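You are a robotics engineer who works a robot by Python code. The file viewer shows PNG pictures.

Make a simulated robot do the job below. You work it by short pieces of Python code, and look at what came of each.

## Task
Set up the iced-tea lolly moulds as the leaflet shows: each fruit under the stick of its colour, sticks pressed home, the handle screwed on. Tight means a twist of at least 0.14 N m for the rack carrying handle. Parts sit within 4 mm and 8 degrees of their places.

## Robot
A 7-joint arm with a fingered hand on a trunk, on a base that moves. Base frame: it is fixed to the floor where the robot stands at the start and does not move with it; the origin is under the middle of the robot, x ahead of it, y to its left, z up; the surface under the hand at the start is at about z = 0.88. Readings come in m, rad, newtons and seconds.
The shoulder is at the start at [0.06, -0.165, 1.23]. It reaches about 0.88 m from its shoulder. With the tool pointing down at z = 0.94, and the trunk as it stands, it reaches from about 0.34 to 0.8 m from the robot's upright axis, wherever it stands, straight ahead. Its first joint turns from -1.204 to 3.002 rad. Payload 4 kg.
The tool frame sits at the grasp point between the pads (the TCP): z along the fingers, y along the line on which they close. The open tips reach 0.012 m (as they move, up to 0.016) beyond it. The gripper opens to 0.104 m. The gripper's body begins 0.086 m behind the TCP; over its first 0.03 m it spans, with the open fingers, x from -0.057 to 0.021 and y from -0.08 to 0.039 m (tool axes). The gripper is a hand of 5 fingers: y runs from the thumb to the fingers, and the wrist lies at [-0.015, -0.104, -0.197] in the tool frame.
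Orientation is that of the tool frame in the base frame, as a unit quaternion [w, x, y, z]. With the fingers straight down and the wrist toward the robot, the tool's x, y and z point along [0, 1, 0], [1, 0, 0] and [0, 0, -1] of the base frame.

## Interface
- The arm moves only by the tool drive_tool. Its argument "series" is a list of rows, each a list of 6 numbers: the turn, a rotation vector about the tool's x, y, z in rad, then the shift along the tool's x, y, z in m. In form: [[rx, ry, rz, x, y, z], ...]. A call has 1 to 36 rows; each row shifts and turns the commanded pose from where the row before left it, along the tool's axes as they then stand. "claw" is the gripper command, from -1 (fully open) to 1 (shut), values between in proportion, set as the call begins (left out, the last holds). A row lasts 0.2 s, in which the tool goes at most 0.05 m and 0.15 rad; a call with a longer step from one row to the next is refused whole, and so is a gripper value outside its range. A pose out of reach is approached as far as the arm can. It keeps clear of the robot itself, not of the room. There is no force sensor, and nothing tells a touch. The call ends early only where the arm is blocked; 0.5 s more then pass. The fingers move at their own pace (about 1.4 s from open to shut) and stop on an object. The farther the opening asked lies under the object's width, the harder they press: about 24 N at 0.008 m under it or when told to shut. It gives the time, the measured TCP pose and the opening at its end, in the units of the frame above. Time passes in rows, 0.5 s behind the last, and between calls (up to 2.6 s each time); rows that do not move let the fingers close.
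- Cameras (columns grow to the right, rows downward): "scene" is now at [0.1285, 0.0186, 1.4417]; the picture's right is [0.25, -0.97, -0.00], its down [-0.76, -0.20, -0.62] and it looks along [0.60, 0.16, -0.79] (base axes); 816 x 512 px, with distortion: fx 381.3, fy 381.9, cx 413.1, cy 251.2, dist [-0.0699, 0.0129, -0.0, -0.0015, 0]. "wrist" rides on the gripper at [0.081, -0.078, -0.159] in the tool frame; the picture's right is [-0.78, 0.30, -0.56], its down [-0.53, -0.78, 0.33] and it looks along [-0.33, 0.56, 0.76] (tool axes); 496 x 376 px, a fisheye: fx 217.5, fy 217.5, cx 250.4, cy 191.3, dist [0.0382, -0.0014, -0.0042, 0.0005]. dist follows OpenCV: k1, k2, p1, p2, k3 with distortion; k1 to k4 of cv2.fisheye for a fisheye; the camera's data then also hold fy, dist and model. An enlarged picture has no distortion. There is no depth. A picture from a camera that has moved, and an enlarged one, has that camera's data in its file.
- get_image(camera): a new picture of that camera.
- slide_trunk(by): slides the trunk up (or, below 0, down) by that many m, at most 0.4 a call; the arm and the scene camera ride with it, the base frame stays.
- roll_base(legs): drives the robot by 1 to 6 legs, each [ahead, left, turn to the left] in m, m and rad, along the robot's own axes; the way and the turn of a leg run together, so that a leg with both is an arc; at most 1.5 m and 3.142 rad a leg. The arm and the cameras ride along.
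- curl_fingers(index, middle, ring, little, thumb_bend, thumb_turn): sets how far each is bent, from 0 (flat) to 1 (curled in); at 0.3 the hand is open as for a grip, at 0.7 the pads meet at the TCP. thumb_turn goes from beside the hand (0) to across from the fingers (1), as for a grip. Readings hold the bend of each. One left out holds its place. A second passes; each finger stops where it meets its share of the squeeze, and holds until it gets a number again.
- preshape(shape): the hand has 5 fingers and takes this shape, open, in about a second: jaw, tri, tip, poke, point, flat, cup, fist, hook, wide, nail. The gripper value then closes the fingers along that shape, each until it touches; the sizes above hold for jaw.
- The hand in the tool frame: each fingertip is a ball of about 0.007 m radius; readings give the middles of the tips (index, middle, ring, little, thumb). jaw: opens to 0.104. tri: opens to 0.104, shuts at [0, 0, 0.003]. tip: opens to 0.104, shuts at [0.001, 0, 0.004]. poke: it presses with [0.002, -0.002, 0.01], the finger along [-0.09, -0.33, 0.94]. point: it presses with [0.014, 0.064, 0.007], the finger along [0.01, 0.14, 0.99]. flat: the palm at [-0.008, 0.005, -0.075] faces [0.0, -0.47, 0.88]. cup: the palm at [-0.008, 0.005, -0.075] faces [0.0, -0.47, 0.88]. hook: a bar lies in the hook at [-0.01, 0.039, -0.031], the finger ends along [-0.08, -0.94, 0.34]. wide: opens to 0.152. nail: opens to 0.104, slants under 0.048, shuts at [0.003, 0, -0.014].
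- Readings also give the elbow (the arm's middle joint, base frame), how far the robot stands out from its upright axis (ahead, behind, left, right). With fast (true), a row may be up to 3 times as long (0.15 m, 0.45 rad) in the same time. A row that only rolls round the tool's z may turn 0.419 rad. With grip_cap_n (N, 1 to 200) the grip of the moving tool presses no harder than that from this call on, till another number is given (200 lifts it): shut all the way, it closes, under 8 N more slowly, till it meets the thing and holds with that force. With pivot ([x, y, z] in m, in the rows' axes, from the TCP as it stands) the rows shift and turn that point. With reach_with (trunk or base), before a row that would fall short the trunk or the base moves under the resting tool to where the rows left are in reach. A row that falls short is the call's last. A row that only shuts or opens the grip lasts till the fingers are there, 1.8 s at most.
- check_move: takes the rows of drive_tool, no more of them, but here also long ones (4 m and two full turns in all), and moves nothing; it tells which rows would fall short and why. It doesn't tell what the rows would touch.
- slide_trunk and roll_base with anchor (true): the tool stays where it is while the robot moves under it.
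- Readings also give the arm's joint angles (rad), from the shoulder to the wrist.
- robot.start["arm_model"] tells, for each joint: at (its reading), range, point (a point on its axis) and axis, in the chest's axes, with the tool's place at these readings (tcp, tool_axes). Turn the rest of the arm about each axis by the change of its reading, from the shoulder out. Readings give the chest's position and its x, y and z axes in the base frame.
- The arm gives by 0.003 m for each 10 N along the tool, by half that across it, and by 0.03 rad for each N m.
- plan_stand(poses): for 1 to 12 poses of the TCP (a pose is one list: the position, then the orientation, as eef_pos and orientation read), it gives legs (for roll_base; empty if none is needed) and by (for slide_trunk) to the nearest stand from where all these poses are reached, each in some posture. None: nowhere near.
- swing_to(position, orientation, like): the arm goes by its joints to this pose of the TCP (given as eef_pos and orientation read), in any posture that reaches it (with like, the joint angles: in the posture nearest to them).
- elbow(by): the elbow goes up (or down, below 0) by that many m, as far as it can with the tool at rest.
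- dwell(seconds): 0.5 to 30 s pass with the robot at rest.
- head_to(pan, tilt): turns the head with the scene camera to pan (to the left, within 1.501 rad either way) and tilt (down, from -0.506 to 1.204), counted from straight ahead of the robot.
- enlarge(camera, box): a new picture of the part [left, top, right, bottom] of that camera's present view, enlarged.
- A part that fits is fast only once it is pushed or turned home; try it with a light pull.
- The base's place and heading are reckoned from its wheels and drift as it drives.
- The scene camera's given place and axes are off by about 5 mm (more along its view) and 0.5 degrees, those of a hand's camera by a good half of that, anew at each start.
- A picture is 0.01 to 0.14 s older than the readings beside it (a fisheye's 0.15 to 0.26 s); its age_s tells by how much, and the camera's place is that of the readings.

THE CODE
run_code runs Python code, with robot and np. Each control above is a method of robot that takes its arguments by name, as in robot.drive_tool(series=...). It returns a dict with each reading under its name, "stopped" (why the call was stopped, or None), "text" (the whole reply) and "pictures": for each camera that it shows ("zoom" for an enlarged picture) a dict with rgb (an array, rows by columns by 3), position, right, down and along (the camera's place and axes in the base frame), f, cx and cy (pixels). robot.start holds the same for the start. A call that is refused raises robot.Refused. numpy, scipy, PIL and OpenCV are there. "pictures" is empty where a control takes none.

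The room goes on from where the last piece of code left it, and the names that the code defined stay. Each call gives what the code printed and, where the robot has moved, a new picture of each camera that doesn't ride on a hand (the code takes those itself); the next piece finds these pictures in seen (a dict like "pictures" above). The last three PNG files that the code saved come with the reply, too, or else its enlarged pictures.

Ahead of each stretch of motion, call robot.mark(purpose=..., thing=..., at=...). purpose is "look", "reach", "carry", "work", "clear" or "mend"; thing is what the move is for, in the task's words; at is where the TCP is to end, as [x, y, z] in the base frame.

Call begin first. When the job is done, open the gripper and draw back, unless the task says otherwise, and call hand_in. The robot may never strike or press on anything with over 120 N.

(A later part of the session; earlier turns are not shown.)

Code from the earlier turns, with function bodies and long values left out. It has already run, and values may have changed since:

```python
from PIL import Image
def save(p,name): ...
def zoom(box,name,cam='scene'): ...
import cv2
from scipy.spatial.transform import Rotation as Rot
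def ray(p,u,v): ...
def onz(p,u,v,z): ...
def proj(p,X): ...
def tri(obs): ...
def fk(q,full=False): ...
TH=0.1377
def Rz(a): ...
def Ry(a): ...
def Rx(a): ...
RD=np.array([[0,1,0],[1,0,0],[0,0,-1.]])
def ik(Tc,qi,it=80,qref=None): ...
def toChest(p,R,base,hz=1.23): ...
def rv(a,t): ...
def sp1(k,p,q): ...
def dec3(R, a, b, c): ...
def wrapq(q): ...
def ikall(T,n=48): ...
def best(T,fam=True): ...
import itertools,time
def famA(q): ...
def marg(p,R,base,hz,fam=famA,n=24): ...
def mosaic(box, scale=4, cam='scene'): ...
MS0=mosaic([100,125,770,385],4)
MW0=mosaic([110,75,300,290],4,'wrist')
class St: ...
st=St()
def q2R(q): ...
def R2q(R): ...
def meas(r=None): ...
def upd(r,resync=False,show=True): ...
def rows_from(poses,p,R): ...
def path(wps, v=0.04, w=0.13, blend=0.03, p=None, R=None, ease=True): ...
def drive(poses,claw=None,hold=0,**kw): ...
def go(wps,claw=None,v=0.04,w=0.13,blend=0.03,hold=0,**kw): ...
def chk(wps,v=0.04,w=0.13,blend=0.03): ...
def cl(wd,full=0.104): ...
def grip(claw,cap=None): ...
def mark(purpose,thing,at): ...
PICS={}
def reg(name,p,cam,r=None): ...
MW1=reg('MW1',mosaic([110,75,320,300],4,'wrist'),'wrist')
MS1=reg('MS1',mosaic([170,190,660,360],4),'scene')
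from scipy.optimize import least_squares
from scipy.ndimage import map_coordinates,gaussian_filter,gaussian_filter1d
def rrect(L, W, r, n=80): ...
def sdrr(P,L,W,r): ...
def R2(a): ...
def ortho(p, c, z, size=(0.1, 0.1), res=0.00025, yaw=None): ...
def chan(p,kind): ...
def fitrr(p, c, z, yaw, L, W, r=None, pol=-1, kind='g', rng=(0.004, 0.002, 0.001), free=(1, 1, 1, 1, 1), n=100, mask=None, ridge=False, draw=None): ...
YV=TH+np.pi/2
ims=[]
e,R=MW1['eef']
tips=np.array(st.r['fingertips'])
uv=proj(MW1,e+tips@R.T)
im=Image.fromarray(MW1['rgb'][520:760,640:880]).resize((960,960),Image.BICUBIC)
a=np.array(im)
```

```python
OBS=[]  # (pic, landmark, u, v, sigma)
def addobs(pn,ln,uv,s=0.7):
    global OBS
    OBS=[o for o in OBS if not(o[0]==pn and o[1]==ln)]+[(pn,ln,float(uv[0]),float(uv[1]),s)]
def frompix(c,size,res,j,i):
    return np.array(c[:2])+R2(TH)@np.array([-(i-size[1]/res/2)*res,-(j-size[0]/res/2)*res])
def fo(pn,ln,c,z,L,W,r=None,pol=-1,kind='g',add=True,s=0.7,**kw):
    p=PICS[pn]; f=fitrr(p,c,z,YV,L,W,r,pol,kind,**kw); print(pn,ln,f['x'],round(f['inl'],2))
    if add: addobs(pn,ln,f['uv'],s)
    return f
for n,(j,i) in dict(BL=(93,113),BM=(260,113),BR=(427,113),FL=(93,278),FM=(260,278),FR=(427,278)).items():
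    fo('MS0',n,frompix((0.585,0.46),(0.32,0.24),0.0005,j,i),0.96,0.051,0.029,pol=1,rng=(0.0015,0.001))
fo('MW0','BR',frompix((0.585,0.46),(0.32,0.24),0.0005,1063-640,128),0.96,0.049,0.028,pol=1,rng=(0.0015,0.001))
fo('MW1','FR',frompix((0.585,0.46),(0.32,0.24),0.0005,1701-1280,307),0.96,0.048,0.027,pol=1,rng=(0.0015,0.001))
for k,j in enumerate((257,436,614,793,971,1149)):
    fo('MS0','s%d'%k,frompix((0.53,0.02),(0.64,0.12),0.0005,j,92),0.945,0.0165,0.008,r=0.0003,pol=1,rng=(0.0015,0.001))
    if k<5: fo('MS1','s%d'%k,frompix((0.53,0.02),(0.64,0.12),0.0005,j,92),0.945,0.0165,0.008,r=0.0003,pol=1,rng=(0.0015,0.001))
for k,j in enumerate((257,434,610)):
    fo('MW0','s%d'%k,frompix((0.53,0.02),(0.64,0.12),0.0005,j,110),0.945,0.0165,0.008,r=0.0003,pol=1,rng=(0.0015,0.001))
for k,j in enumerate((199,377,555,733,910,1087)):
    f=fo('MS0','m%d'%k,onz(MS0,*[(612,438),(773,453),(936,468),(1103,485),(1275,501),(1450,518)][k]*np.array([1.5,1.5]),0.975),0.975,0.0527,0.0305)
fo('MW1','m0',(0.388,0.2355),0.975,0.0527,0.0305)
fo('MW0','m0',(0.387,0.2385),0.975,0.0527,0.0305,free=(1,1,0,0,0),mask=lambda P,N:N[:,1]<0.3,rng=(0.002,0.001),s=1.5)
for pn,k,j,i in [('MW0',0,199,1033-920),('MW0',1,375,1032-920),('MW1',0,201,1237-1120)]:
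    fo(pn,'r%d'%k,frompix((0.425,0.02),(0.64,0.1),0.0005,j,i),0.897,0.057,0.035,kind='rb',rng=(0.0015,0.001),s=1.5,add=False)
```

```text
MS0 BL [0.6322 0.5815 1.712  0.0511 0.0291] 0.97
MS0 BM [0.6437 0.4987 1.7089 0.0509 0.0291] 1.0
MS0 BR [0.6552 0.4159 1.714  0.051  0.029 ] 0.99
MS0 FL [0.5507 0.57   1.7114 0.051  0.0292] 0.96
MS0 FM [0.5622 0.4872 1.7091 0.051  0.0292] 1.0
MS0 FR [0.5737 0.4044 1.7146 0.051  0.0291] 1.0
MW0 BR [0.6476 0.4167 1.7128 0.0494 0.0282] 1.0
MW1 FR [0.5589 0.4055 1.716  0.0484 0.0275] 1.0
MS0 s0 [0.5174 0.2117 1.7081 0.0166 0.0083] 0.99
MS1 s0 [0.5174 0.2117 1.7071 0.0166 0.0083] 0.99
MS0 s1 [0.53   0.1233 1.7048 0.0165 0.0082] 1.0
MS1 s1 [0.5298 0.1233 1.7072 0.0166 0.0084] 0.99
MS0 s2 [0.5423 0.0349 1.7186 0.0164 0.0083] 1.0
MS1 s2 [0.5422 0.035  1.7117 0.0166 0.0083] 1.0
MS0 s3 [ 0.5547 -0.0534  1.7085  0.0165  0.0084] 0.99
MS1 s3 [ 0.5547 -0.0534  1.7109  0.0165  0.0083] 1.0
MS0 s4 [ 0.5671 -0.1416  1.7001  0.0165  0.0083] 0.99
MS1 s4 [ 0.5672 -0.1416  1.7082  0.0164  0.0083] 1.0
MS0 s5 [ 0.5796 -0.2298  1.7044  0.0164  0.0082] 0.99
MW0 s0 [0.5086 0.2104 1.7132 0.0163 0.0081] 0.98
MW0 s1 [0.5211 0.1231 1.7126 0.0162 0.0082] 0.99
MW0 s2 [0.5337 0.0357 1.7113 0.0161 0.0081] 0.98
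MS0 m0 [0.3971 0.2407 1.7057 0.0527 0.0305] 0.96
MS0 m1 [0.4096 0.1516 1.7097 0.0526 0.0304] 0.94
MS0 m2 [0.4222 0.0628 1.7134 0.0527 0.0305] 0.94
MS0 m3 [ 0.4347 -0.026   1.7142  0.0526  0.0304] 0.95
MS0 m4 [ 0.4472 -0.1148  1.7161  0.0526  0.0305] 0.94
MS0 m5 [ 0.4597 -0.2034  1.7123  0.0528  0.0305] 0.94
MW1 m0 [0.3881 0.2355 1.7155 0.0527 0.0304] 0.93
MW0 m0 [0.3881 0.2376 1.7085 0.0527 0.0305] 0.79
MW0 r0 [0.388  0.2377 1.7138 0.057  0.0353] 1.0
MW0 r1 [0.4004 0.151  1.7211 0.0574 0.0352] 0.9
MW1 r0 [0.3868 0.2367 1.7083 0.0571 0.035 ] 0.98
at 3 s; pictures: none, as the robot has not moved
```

```python
TIPOBS=[('MW1',tips[0],640+277/4-.5,520+418/4-.5,3.0),('MW1',tips[1],640+494/4-.5,520+568/4-.5,3.0)]
PAR={'ms':np.zeros(6),'mw':np.zeros(6),'rack':np.array([0.595,0.49,0.958,TH,0.083,0.082]),'slots':np.array([0.51,0.21,0.95,TH,0.088]),'moulds':np.array([0.388,0.237,0.975,0.088])}
GRID=dict(BL=(1,1),BM=(1,0),BR=(1,-1),FL=(-1,1),FM=(-1,0),FR=(-1,-1))
def lmk(n,P=None):
    P=P or PAR
    if n in GRID:
        r=P['rack'];g=GRID[n];return np.r_[r[:2]+R2(r[3])@[g[0]*r[5]/2,g[1]*r[4]],r[2]]
    if len(n)==2 and n[0]=='s':
        r=P['slots'];return np.r_[r[:2]+R2(r[3])@[0,-int(n[1])*r[4]],r[2]]
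    if len(n)==2 and n[0]=='m':
        r=P['moulds'];return np.r_[r[:2]+R2(P['slots'][3])@[0,-int(n[1])*P['slots'][4]],r[2]]
    return P['L_'+n]
def standT(k,P=None):
    P=P or PAR;s=P.get('st%d'%k,np.zeros(3));return Rz(s[2]),np.array([s[0],s[1],0])+np.array([0.5,0.3,0])-Rz(s[2])@[0.5,0.3,0]
def w2o(X,k=None,P=None):
    R,t=standT(st.stand if k is None else k,P);return np.asarray(X)@R.T+t
def o2w(X,k=None,P=None):
    R,t=standT(st.stand if k is None else k,P);return (np.asarray(X)-t)@R
def cam(p,P=None,world=True,name=None):
    # corrected camera of a picture, in the world frame
    P=P or PAR
    if isinstance(p,str): name=p;p=PICS[p]
    m=P['ms' if p['cam']=='scene' else 'mw']+P.get('n_'+str(name),0)
    Rc=np.stack([p['right'],p['down'],p['along']],1);pos=p['position']+Rc@m[:3];Rc=Rc@Rot.from_rotvec(m[3:]).as_matrix()
    if world:
        R,t=standT(p['stand'],P);pos=R.T@(pos-t);Rc=R.T@Rc
    o=dict(p);o.update(position=pos,right=Rc[:,0],down=Rc[:,1],along=Rc[:,2]);return o
def BA(verbose=True,only=None):
    names=sorted({o[0] for o in OBS}|{o[0] for o in TIPOBS})
    for n in names:
        PAR.setdefault('n_'+n,np.zeros(6))
        if PICS[n]['stand']>0: PAR.setdefault('st%d'%PICS[n]['stand'],PAR.get('st%d'%(PICS[n]['stand']-1),np.zeros(3)).copy())
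    for ln in {o[1] for o in OBS}:
        try: lmk(ln)
        except KeyError: PAR['L_'+ln]=tri([(cam(o[0]),o[2],o[3]) for o in OBS if o[1]==ln])[0]
    keys=[k for k in PAR if only is None or k in only];sz=np.cumsum([0]+[len(PAR[k]) for k in keys])
    by={n:[o for o in OBS if o[0]==n] for n in names}
    if only is not None and not any(k in only for k in('ms','mw','rack','slots','moulds')): names=[n for n in names if 'n_'+n in only or 'st%d'%PICS[n]['stand'] in only]
    def f(x,det=False):
        P=dict(PAR);P.update({k:x[sz[i]:sz[i+1]] for i,k in enumerate(keys)});res=[];D={}
        for n in names:
            c=cam(n,P)
            if by[n]:
                d=proj(c,np.array([lmk(o[1],P) for o in by[n]]))-np.array([o[2:4] for o in by[n]]);D[n]=d
                res.append((d/np.array([o[4] for o in by[n]])[:,None]).ravel())
            res.append(P['n_'+n]/np.r_[[0.0006]*3,[0.0012]*3])
        for n,t_,u,v,s in TIPOBS:
            if n not in names: continue
            c=cam(n,dict(P,**{'n_'+n:np.zeros(6)}),world=False);e,R=PICS[n]['eef'];d=proj(c,e+R@t_)[0]-[u,v];res.append(d/s);D.setdefault('tips',[]).append(d)
        res.append(P['ms']/np.r_[0.004,0.004,0.006,[0.007]*3]);res.append(P['mw']/np.r_[0.0022,0.0022,0.0035,[0.004]*3])
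        for k in P:
            if k.startswith('st'): res.append(P[k]/0.05)
        return D if det else np.concatenate(res)
    x0=np.concatenate([PAR[k] for k in keys])
    o=least_squares(f,x0,x_scale=1e-3,loss='soft_l1',f_scale=2.5,max_nfev=25)
    for i,k in enumerate(keys): PAR[k]=o.x[sz[i]:sz[i+1]].copy()
    C=np.sqrt(np.diag(np.linalg.pinv(o.J.T@o.J if hasattr(o,'J') else o.jac.T@o.jac)))
    if verbose:
        for i,k in enumerate(keys):
            if not k.startswith('n_'): print(k,PAR[k],'+-',(C[sz[i]:sz[i+1]]*1000).round(1))
        print({n:round(float(np.abs(np.array(d)).max()),1) for n,d in f(o.x,True).items()},'cost',round(o.cost,1))
BA()
```

```text
ms [-0.0003  0.0029  0.0014 -0.0012  0.0001 -0.0031] +- [2.4 2.  3.3 3.3 2.5 3. ]
mw [ 0.0024 -0.0019 -0.0001  0.0003  0.0012 -0.0017] +- [0.8 0.8 2.9 3.2 3.1 2.9]
rack [0.6089 0.5019 0.9466 0.1422 0.085  0.0838] +- [3.4 2.2 3.5 4.5 0.6 0.6]
slots [0.5101 0.209  0.9479 0.1441 0.0881] +- [2.3 1.4 3.1 3.6 0.6]
moulds [0.3897 0.236  0.9802 0.2533] +- [1.9 1.2 2.9 0. ]
{'MS0': 0.3, 'MS1': 0.1, 'MW0': 0.4, 'MW1': 0.1, 'tips': 1.2} cost 2.5
at 3 s; pictures: none, as the robot has not moved
```

```python
TH=0.143;YV=TH+np.pi/2;RT=Rz(TH)@RD
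def tw(a,b,z): return np.r_[R2(TH)@[a,b],z]
def wt(X): return np.r_[R2(-TH)@np.asarray(X)[:2],X[2]]
M=[wt(lmk('m%d'%k))-[0,0,0.01] for k in range(6)];H={n:wt(lmk(n))+[0,0,0.025] for n in GRID};print(M,H)
res=[]
for a,b,ps,hz in itertools.product((-0.09,-0.06,-0.03,0.0,0.03),(0.33,0.37,0.41),(-0.15,0,0.15,0.3),(1.23,)):
    base=(a,b,ps)
    v=[marg(H['BL'],RD,base,hz)]
    if v[0]<0.05: continue
    v+=[marg(M[i]+[0,0,dz],RD,base,hz) for i in (1,2,3) for dz in (0,0.08)]+[marg((0.52,0.25,1.08),RD,base,hz)]
    res.append((round(min(v),2),base,hz,np.round(v,2)))
res.sort(key=lambda r:-r[0])
for r in res[:6]: print(r)
m=lmk('m0')
mark('reach','mould 1',m-[0,0,0.009])
go([(m+[0,0,0.015],RT),(m-[0,0,0.009],RT)],v=0.025,blend=0.008)
r=grip(1,cap=10)
P=reg('G1',mosaic([170,150,300,300],3,'wrist'),'wrist');save(P,'a.png')
```

```text
[array([0.4193, 0.1781, 0.9702]), array([0.4194, 0.09  , 0.9702]), array([0.4195, 0.0018, 0.9702]), array([ 0.4196, -0.0863,  0.9702]), array([ 0.4197, -0.1744,  0.9702]), array([ 0.4198, -0.2625,  0.9702])] {'BL': array([0.7162, 0.495 , 0.9716]), 'BM': array([0.7162, 0.41  , 0.9716]), 'BR': array([0.7161, 0.3249, 0.9716]), 'FL': array([0.6324, 0.4951, 0.9716]), 'FM': array([0.6323, 0.41  , 0.9716]), 'FR': array([0.6323, 0.325 , 0.9716])}
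(np.float64(0.13), (-0.03, 0.33, 0.15), 1.23, array([0.35, 0.16, 0.13, 0.3 , 0.28, 0.5 , 0.19, 0.45]))
(np.float64(0.12), (-0.06, 0.33, 0.3), 1.23, array([0.53, 0.2 , 0.18, 0.35, 0.33, 0.4 , 0.12, 0.47]))
(np.float64(0.1), (0.0, 0.33, 0), 1.23, array([0.19, 0.13, 0.1 , 0.26, 0.24, 0.44, 0.23, 0.43]))
(np.float64(0.09), (-0.03, 0.33, 0.3), 1.23, array([0.63, 0.11, 0.09, 0.27, 0.25, 0.36, 0.1 , 0.36]))
(np.float64(0.04), (0.0, 0.33, 0.15), 1.23, array([0.46, 0.07, 0.04, 0.22, 0.2 , 0.43, 0.16, 0.34]))
(np.float64(0.02), (0.03, 0.37, 0), 1.23, array([0.42, 0.09, 0.07, 0.27, 0.25, 0.16, 0.02, 0.31]))
t 4.1 pos [0.3897 0.2358 0.971 ] err mm [ 0.  -0.2 -0.2] rot [ 0.002 -0.001 -0.003] w 0.0617 q [1.435, -0.145, -1.665, 1.808, -2.351, 1.689, -1.347]  
t 6.0 pos [0.3899 0.2357 0.9713] err mm [ 0.2 -0.3  0.1] rot [ 0.002 -0.001 -0.003] w 0.0224 q [1.436, -0.145, -1.665, 1.81, -2.349, 1.689, -1.347]  
bend [0.62, 0.62, 0.96, 0.97, 0.6, 1.0] tips [[0.0084, 0.0176, 0.0044], [-0.0075, 0.0167, 0.0044], [-0.0253, -0.0071, -0.0564], [-0.0357, -0.0077, -0.0628], [0.0004, -0.0226, 0.0029]]
at 6 s; pictures: scene, a.png
```

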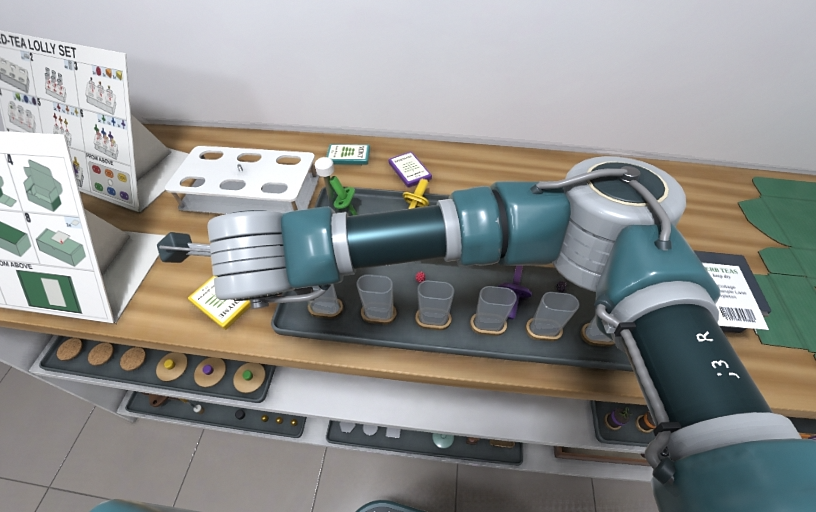

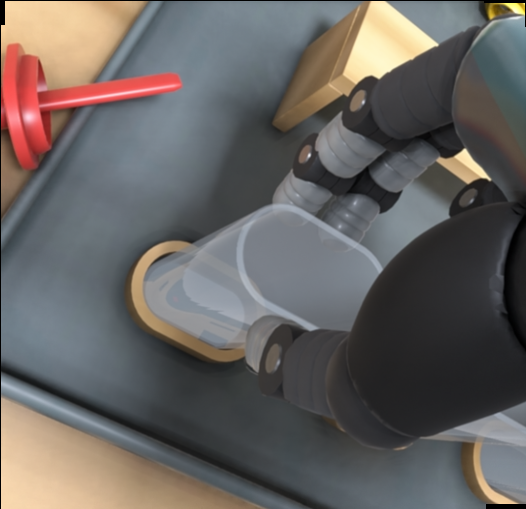

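```python
MS2=reg('MS2',mosaic([290,135,440,220],6),'scene'); save(MS2,'b.png')
hb=lmk('BL')
mark('carry','mould 1',hb+[0,0,0.025])
go([(st.p+[0,0,0.045],RT),(tw(0.50,0.27,1.085),RT)],blend=0.02)
P=reg('G1b',mosaic([150,130,310,300],4,'wrist'),'wrist');save(P,'a.png')
print(st.r['fingertips'])
```

```text
t 7.8 pos [0.458  0.3397 1.0871] err mm [1.6 1.2 2.1] rot [ 0.002 -0.001 -0.003] w 0.0216 q [1.721, -0.408, -1.536, 1.246, -2.08, 1.555, -1.628]  
[[0.0085, 0.0159, 0.0044], [-0.0095, 0.0175, 0.0041], [-0.0246, -0.0046, -0.0664], [-0.0374, -0.0054, -0.0699], [0.0004, -0.0226, 0.0029]]
at 8 s; pictures: scene, b.png, a.png
```

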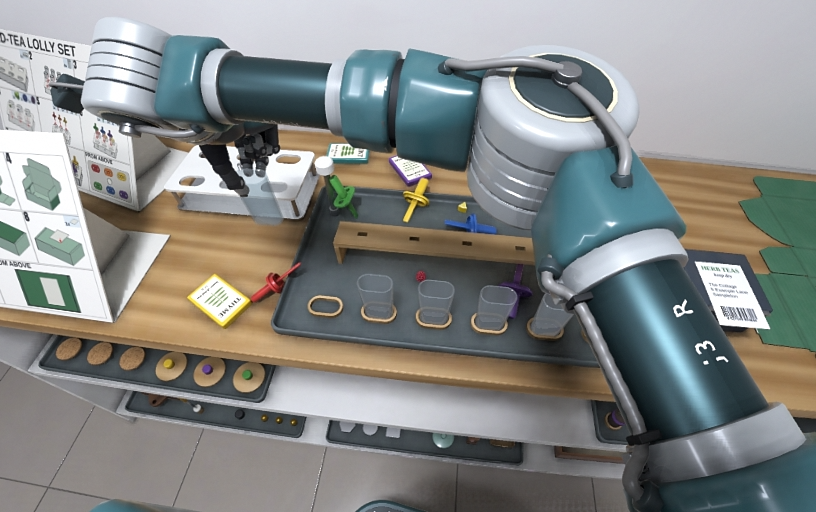

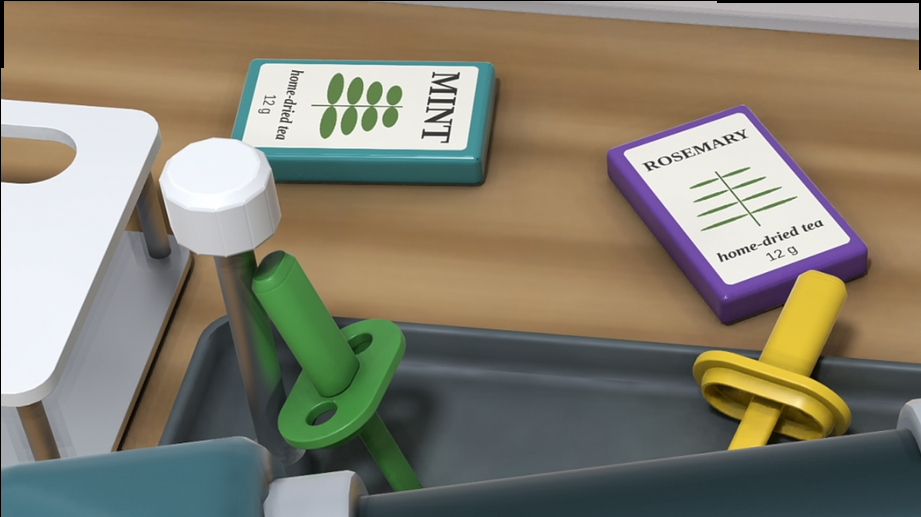

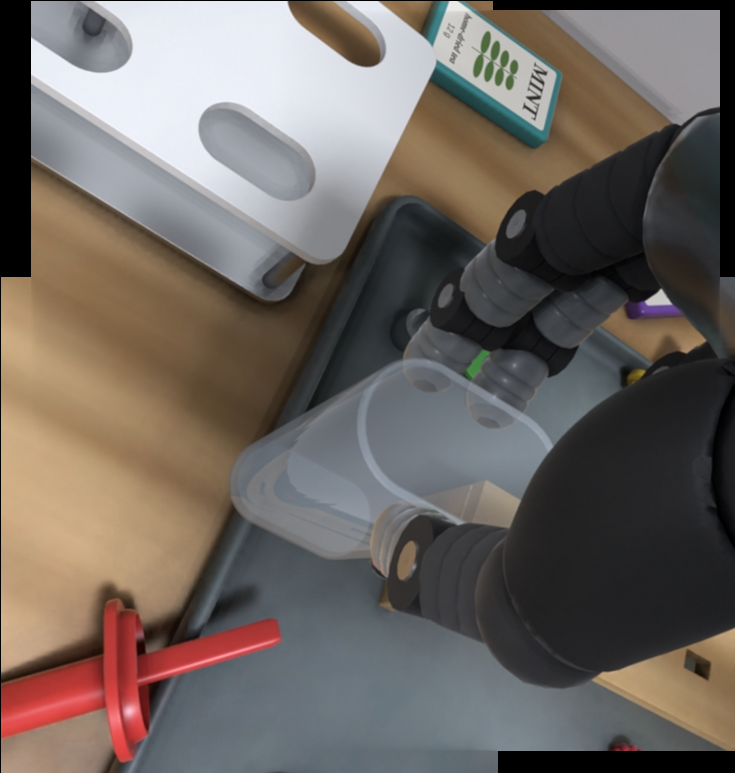

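```python
W=robot.get_image(camera='wrist')['pictures']['wrist']; Image.fromarray(W['rgb']).resize((992,752)).save('a.png')
print(proj(W,[[-0.08,0.32,0],[-0.08,0.6,0],[0.15,0.6,0],[-0.3,0.4,0]])*2)
MS3=reg('MS3',mosaic([210,130,480,330],5),'scene'); save(MS3,'b.png')
G1c=reg('G1c',mosaic([70,50,220,190],3,'wrist'),'wrist');save(G1c,'c.png')
```

```text
[[172.369  699.6   ]
 [ 81.7125 631.9353]
 [126.5865 562.8328]
 [110.6822 742.798 ]]
at 8 s; pictures: a.png, b.png, c.png
```

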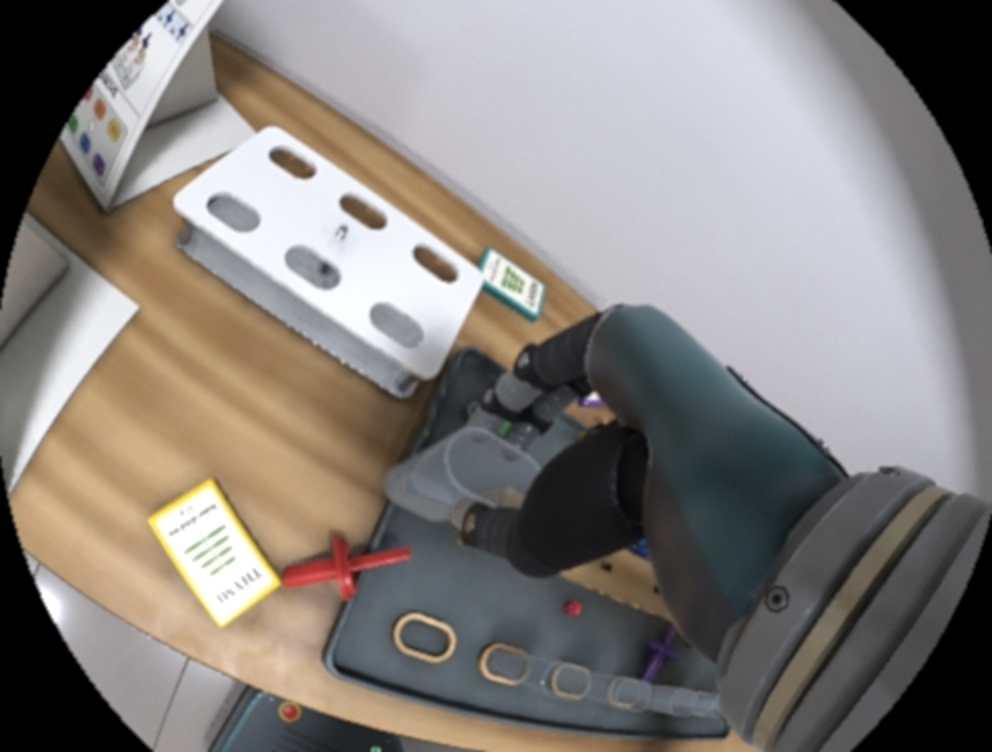

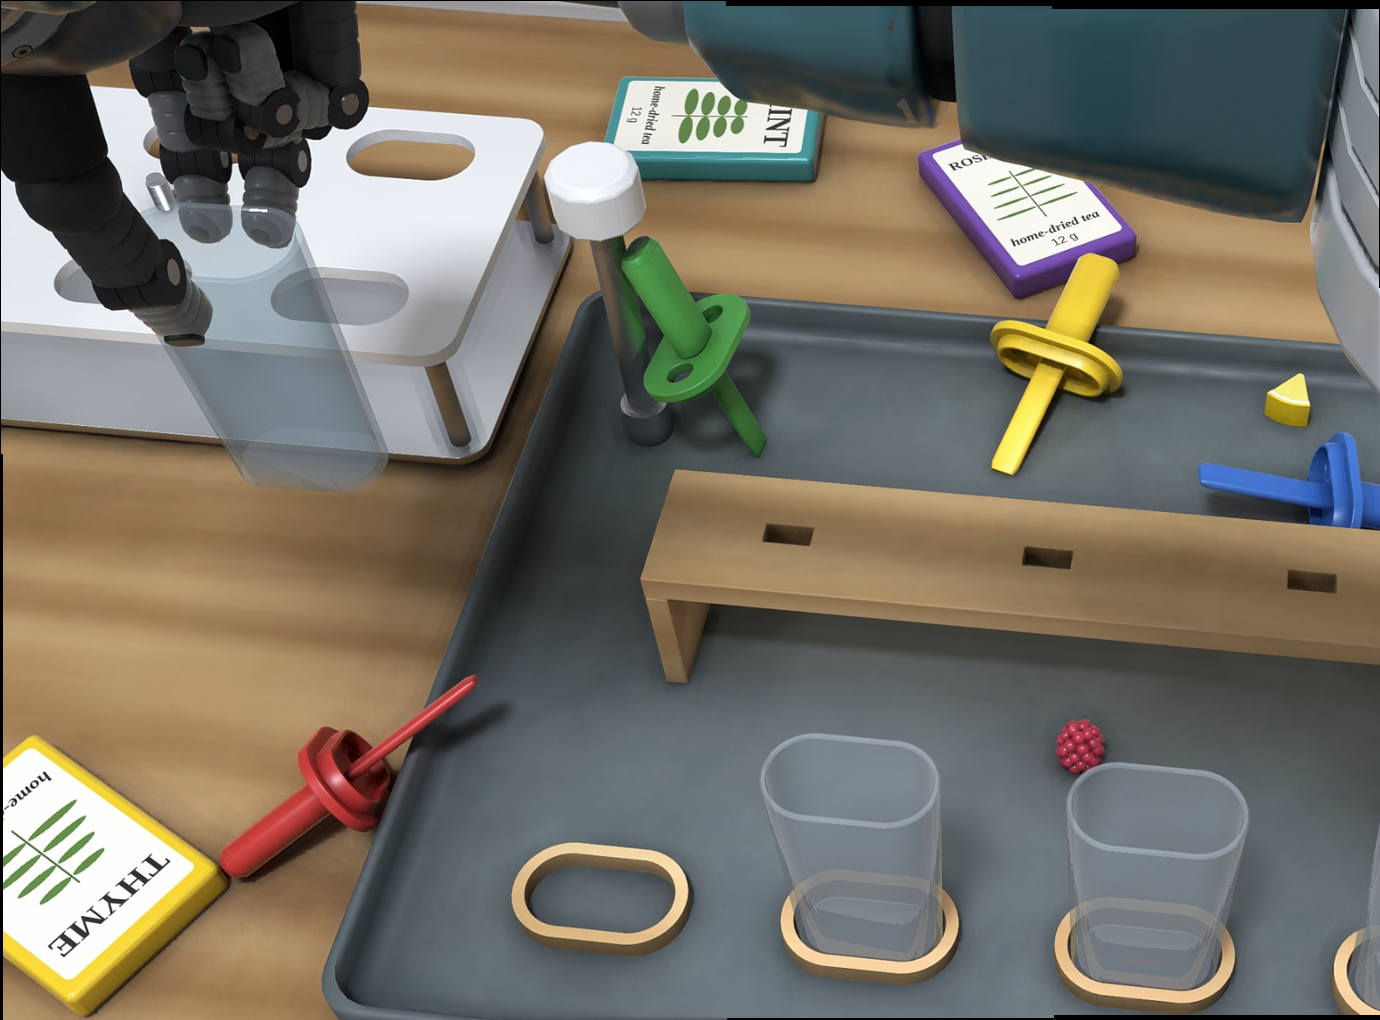

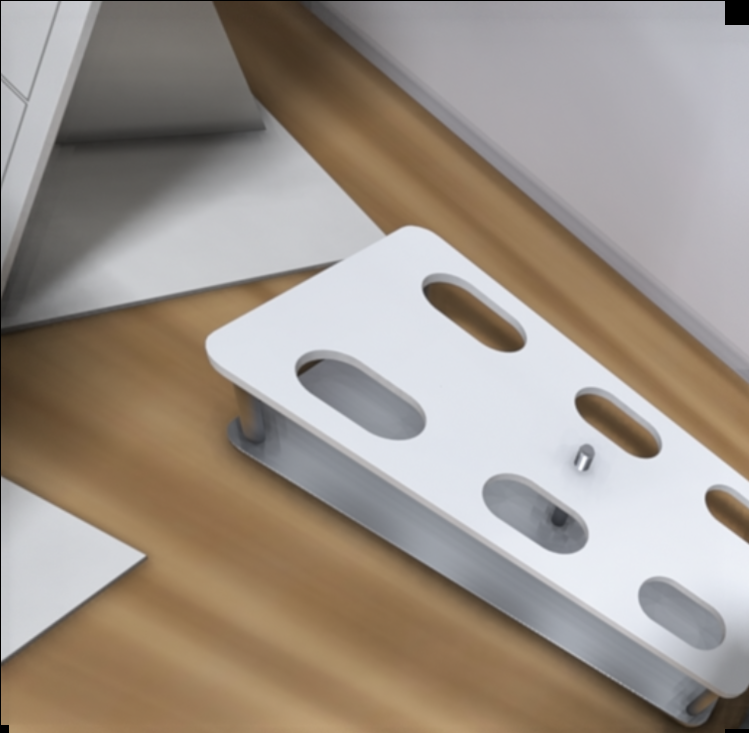

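```python
def auto(pn,names,rng=(0.003,0.0015,0.001),quiet=False,mininl=0.85):
    c=cam(pn);h,w=c['rgb'].shape[:2];ok=[]
    for ln in names:
        X=lmk(ln);uv=proj(c,X)[0]
        if not(15<uv[0]<w-15 and 15<uv[1]<h-15): continue
        if ln in GRID: a=(0.0524,0.0299,None,1)
        elif ln[0]=='s': a=(0.0164,0.0082,0.0003,1)
        else: a=(0.0521,0.0301,None,-1)
        f=fitrr(c,X,X[2],YV,*a,rng=rng)
        good=f['inl']>=mininl and abs(f['x'][3]/a[0]-1)<0.04 and abs(f['x'][4]-a[1])<0.0008
        if not quiet: print(pn,ln,((f['x'][:2]-X[:2])*1000).round(1),f['x'][2:],round(f['inl'],2),'' if good else 'rejected')
        if good: addobs(pn,ln,f['uv']);ok.append(ln)
    return ok
SL=['s%d'%k for k in range(6)]
auto('G1c',GRID);auto('G1b',['FR']);auto('MS3',['BR','s0','s1','s2','m1','m2'])
BA()
def roll(a,b,psi,anchor=True):
    x,y,h=st.r['robot x, y, heading'];tgt=w2o(tw(a,b,0))[:2];ht=TH+psi+PAR.get('st%d'%st.stand,np.zeros(3))[2]
    d=R2(-h)@(tgt-[x,y]);th=ht-h
    v=R2(-th/2)@d/(np.sinc(th/2/np.pi))
    r=robot.roll_base(legs=[[float(v[0]),float(v[1]),float(th)]],anchor=anchor)
    prev=PAR.get('st%d'%st.stand,np.zeros(3)).copy();st.stand+=1;PAR['st%d'%st.stand]=prev
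    upd(r,resync=True);print('base',r['robot x, y, heading'],'wanted',tgt,ht,'chest',r['chest position'],r['stands out']);return r
r=roll(-0.03,0.33,0.15);print(r['text'])
```

```text
G1c BL [ 1.3 -0. ] [1.7104 0.0516 0.0295] 0.98 
G1c BM [1.2 0.2] [1.7136 0.0515 0.0295] 0.99 
G1c FL [ 1.1 -0.1] [1.7118 0.0517 0.0296] 1.0 
G1c FM [0.9 0.2] [1.7138 0.0517 0.0297] 1.0 
G1c FR [0.8 0.3] [1.7117 0.0518 0.0296] 1.0 
G1b FR [0.8 0.2] [1.7118 0.0519 0.0298] 1.0 
MS3 BR [0.2 0.1] [1.7184 0.0519 0.0296] 0.99 
MS3 s0 [ 0.2 -0. ] [1.7134 0.0163 0.0082] 0.99 
MS3 s1 [0.2 0. ] [1.7054 0.0163 0.0081] 1.0 
MS3 s2 [ 0.1 -0.2] [1.7106 0.0162 0.0082] 0.99 
MS3 m1 [ 0.1 -0.1] [1.7115 0.0515 0.0299] 0.94 
MS3 m2 [ 0.1 -0.1] [1.7135 0.0517 0.0299] 0.94 
code18:58: RuntimeWarning: invalid value encountered in sqrt
  C=np.sqrt(np.diag(np.linalg.pinv(o.J.T@o.J if hasattr(o,'J') else o.jac.T@o.jac)))
ms [-0.001   0.0031  0.0019 -0.0008  0.0013 -0.0022] +- [2.1 1.8 3.  3.  2.1 2.5]
mw [ 0.0025 -0.0021 -0.     -0.0007  0.0006 -0.0012] +- [0.8 0.8 2.9 3.  2.8 2.5]
rack [0.6102 0.5021 0.9458 0.141  0.085  0.084 ] +- [2.5 1.3 2.8 3.6 0.4 0.5]
slots [0.5103 0.2088 0.9479 0.1428 0.0881] +- [2.1 1.3 2.9 3.1 0.5]
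moulds [ 0.3899  0.236   0.9801 -1.7509] +- [1.8 1.2 2.8 nan]
{'G1b': 0.1, 'G1c': 0.2, 'MS0': 0.3, 'MS1': 0.1, 'MS3': 0.2, 'MW0': 0.5, 'MW1': 0.1, 'tips': 1.2} cost 3.2
t 15.1 pos [0.4601 0.3195 1.0857] err mm [0. 0. 0.] rot [0. 0. 0.] w 0.0215 q [1.686, 0.941, -1.529, 2.136, -2.072, 1.503, -1.792]  
base [-0.0744, 0.3152, 0.275] wanted [-0.0767  0.3224] 0.293 chest [-0.0715, 0.3129, 1.2317] [0.571, 0.24, 0.24, 0.496]
time_s: 15.1
eef_pos: [0.4601, 0.3195, 1.0857]
orientation: [-0.002, 0.663, 0.749, 0.0]
width: 0.0215
shape: tri
bend: [0.63, 0.63, 1.0, 1.0, 0.6, 1.0]
fingertips: [[0.0078, 0.016, 0.0041], [-0.0095, 0.0175, 0.0041], [-0.0246, -0.0046, -0.0664], [-0.0374, -0.0054, -0.0699], [0.0004, -0.0226, 0.0029]]
joint angles: [1.686, 0.941, -1.529, 2.136, -2.072, 1.503, -1.792]
elbow: [0.305, -0.0211, 1.2568]
trunk travel left (down, up): [-0.727, 0.183]
robot x, y, heading: [-0.0744, 0.3152, 0.275]
stands out: [0.571, 0.24, 0.24, 0.496]
chest position: [-0.0715, 0.3129, 1.2317]
chest axes: [[0.9627, 0.2706, -0.0023], [-0.2706, 0.9627, 0.0029], [0.003, -0.0022, 1.0]]
head pan, tilt: [0.255, 0.906]
at 15 s; pictures: scene
```

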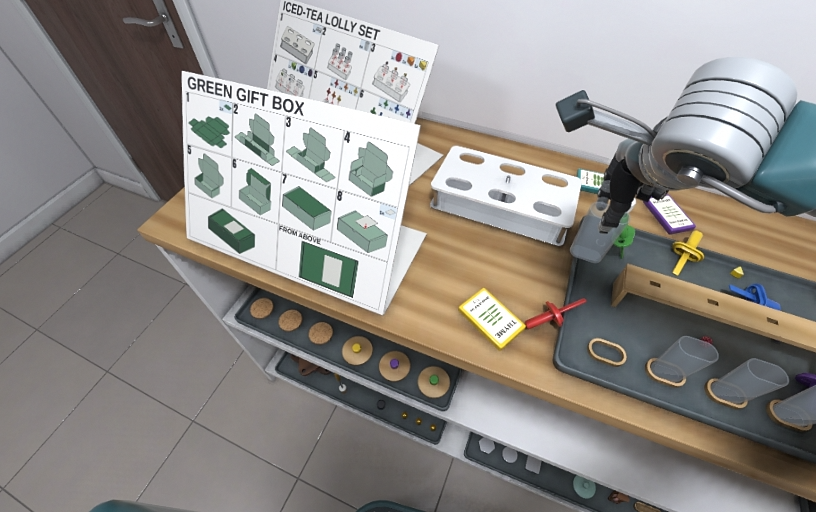

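```python
A1=reg('A1',mosaic([425,135,815,420],4),'scene')
auto('A1',list(GRID)+SL,rng=(0.012,0.006,0.003,0.0015,0.001))
A1w=reg('A1w',mosaic([110,60,310,300],4,'wrist'),'wrist')
save(A1,'a.png');save(A1w,'b.png')
```

```text
A1 BL [  3.8 -11.7] [1.7039 0.0519 0.0296] 0.99 
A1 BM [  3.  -11.8] [1.7025 0.052  0.0296] 0.98 
A1 BR [  2.3 -11.9] [1.7014 0.0519 0.0296] 0.98 
A1 FL [  3.8 -10.9] [1.7037 0.052  0.0297] 1.0 
A1 FM [  3. -11.] [1.7046 0.0519 0.0297] 1.0 
A1 FR [  2.3 -11.1] [1.7014 0.052  0.0297] 1.0 
A1 s0 [  0.  -10.5] [1.701  0.0163 0.0082] 0.99 
A1 s1 [ -35.2 -461.8] [1.4946 0.9208 0.0057] 0.41 rejected
A1 s2 [ -1.8 -10.8] [1.7051 0.0162 0.0082] 0.99
at 15 s; pictures: a.png, b.png
```

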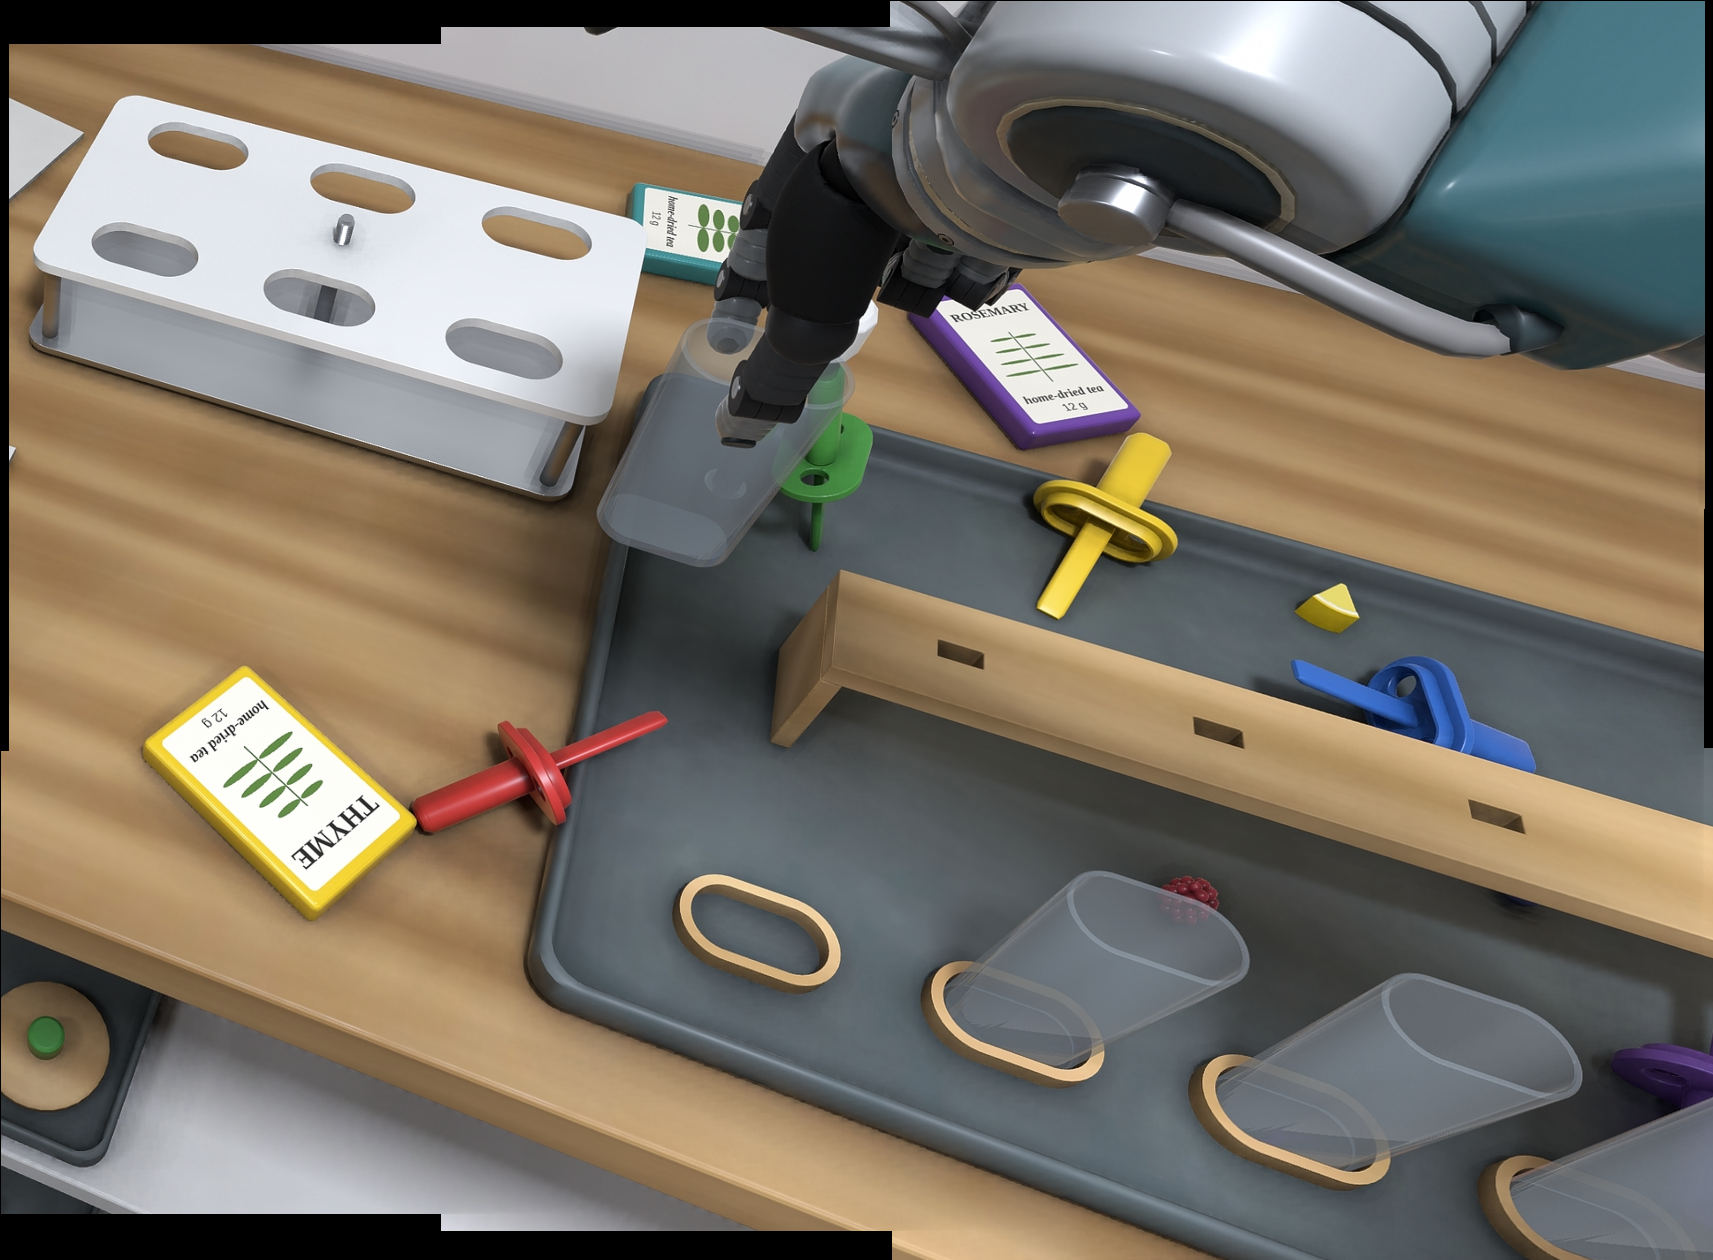

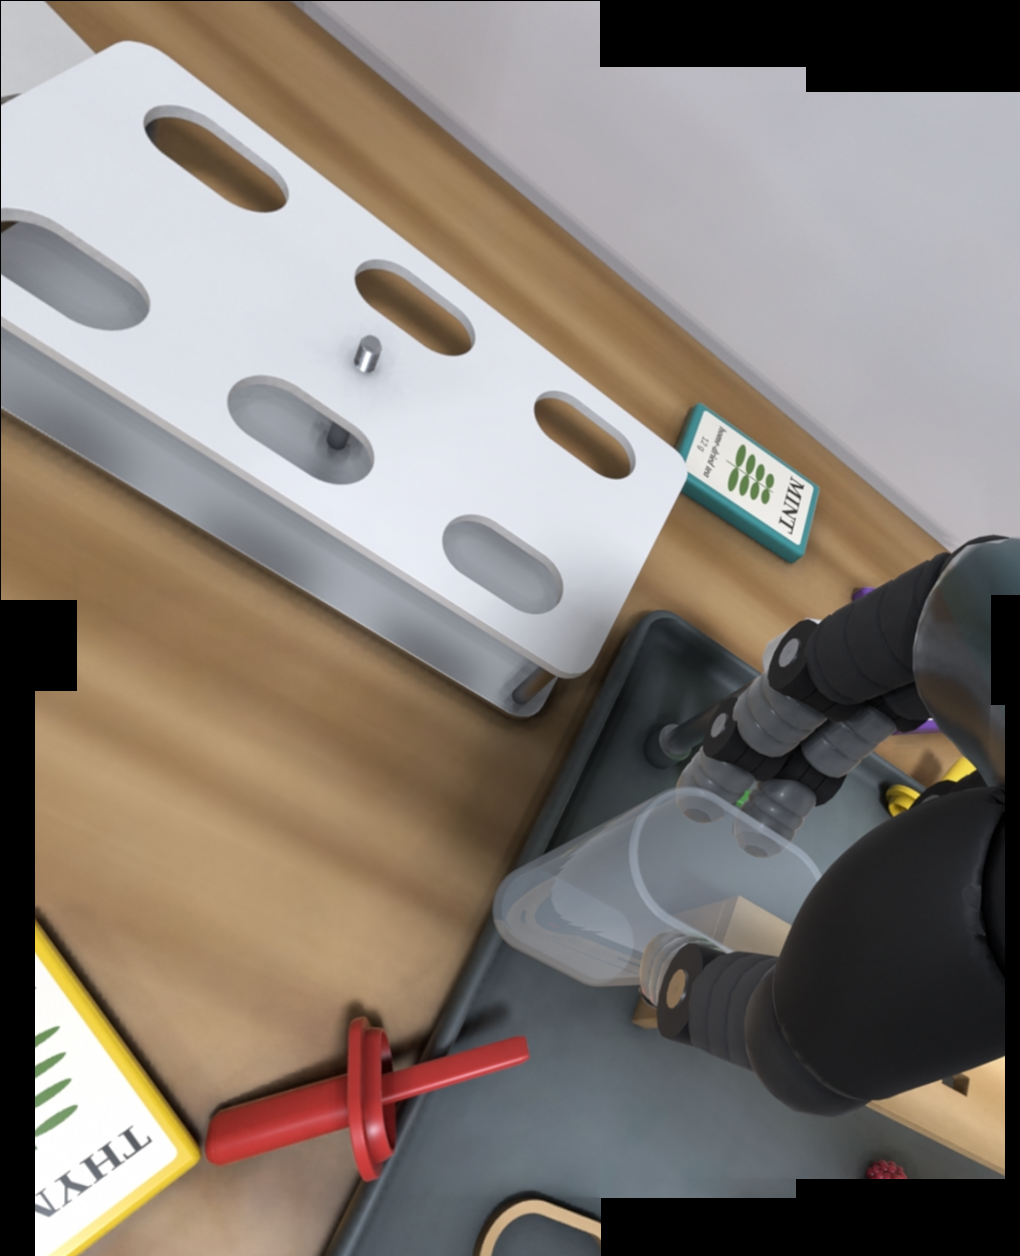

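```python
PAR['moulds']=PAR['moulds'][:3]
BA(False,only=['st1','n_A1'])
auto('A1',SL+['m1','m2']);auto('A1w',GRID);BA()
def hand(pn):
    p=PICS[pn];e,R=p['eef'];Rs,t=standT(p['stand']);return Rs.T@(e-t),Rs.T@R
def toolcam(pn):
    c=cam(pn);e,R=hand(pn);o=dict(c);o.update(position=R.T@(c['position']-e),right=R.T@c['right'],down=R.T@c['down'],along=R.T@c['along']);return o
def crop(img,uv,half=200,sc=2):
    u,v=int(uv[0]),int(uv[1]);A=np.array([[sc,0,-(u-half)*sc],[0,sc,-(v-half)*sc]],float)
    return cv2.warpAffine(img,A,(int(2*half*sc),int(2*half*sc)),flags=cv2.INTER_CUBIC),(lambda q:np.asarray(q)*sc+A[:,2])
def overlay(c,X,cen,half=200,sc=2,col=(255,0,0),gain=None):
    im,f=crop(c['rgb'],proj(c,cen)[0],half,sc)
    if gain: im=np.clip((im.astype(float)-im.mean())*gain+128,0,255).astype('uint8')
    for q in f(proj(c,X)): cv2.circle(im,(int(round(q[0])),int(round(q[1]))),1,col,-1)
    return im
def mouldpts(top,bot,Lb=0.044,Wb=0.022):
    P1,_=rrect(0.0516,0.0298,0.0149,50);P2,_=rrect(Lb,Wb,Wb/2,40)
    return np.vstack([np.c_[P1,np.zeros(50)]+top,np.c_[P2,np.zeros(40)]+bot])
X=mouldpts([0,-0.0027,-0.009],[0,0,0.076])
Image.fromarray(np.hstack([overlay(toolcam(n),X,[0,0,0.03],gain=2) for n in('A1w','A1')])).save('a.png')
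Image.fromarray(overlay(toolcam('MS3'),X,[0,0,0.03],gain=1.5)).save('b.png')
c=cam('A1');m=lmk('m1')
P1,_=rrect(0.0516,0.0298,0.0149,50);P2,_=rrect(0.044,0.022,0.011,40)
X=np.vstack([np.c_[P1@R2(YV).T,np.zeros(50)]+m,np.c_[P2@R2(YV).T,np.full(40,-0.085)]+m])
Image.fromarray(np.hstack([overlay(cam(n),X,m-[0,0,0.04],gain=1.5) for n in('MS3','A1')])).save('c.png')
```

```text
A1 s0 [0. 0.] [1.7115 0.0163 0.0082] 0.99 
A1 s1 [-0.  0.] [1.7153 0.0162 0.0082] 0.99 
A1 s2 [-0.1 -0. ] [1.7154 0.0162 0.0082] 0.99 
A1 m1 [0.1 0.2] [1.7141 0.0519 0.0299] 0.94 
A1 m2 [0.1 0.2] [1.7122 0.052  0.0299] 0.93 
A1w BL [1.4 0.9] [1.7122 0.0519 0.0297] 1.0 
A1w BM [1.5 0.7] [1.7123 0.0519 0.0297] 1.0 
A1w BR [1.5 0.5] [1.7116 0.052  0.0297] 1.0 
A1w FL [1.2 0.8] [1.7131 0.052  0.0298] 0.85 
A1w FM [1.2 0.7] [1.7135 0.052  0.0299] 1.0 
A1w FR [1.2 0.5] [1.7104 0.0522 0.0299] 1.0 
ms [-0.0008  0.0034  0.0022  0.      0.0009 -0.0026] +- [1.7 1.6 2.4 2.4 1.7 2. ]
mw [ 0.0026 -0.002   0.0001 -0.0003  0.0002 -0.0015] +- [0.7 0.7 2.8 2.5 2.3 2.1]
rack [0.6101 0.5022 0.9459 0.1419 0.085  0.084 ] +- [2.3 1.2 2.6 2.6 0.3 0.3]
slots [0.5103 0.2088 0.9481 0.1434 0.088 ] +- [1.9 1.2 2.6 2.4 0.3]
moulds [0.39   0.236  0.9802] +- [1.7 1.1 2.6]
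st1 [ 0.0013 -0.0097 -0.0109] +- [0.9 0.9 1.5]
{'A1': 0.2, 'A1w': 0.2, 'G1b': 0.0, 'G1c': 0.2, 'MS0': 0.3, 'MS1': 0.1, 'MS3': 0.2, 'MW0': 0.5, 'MW1': 0.1, 'tips': 1.2} cost 3.9
at 15 s; pictures: a.png, b.png, c.png
```

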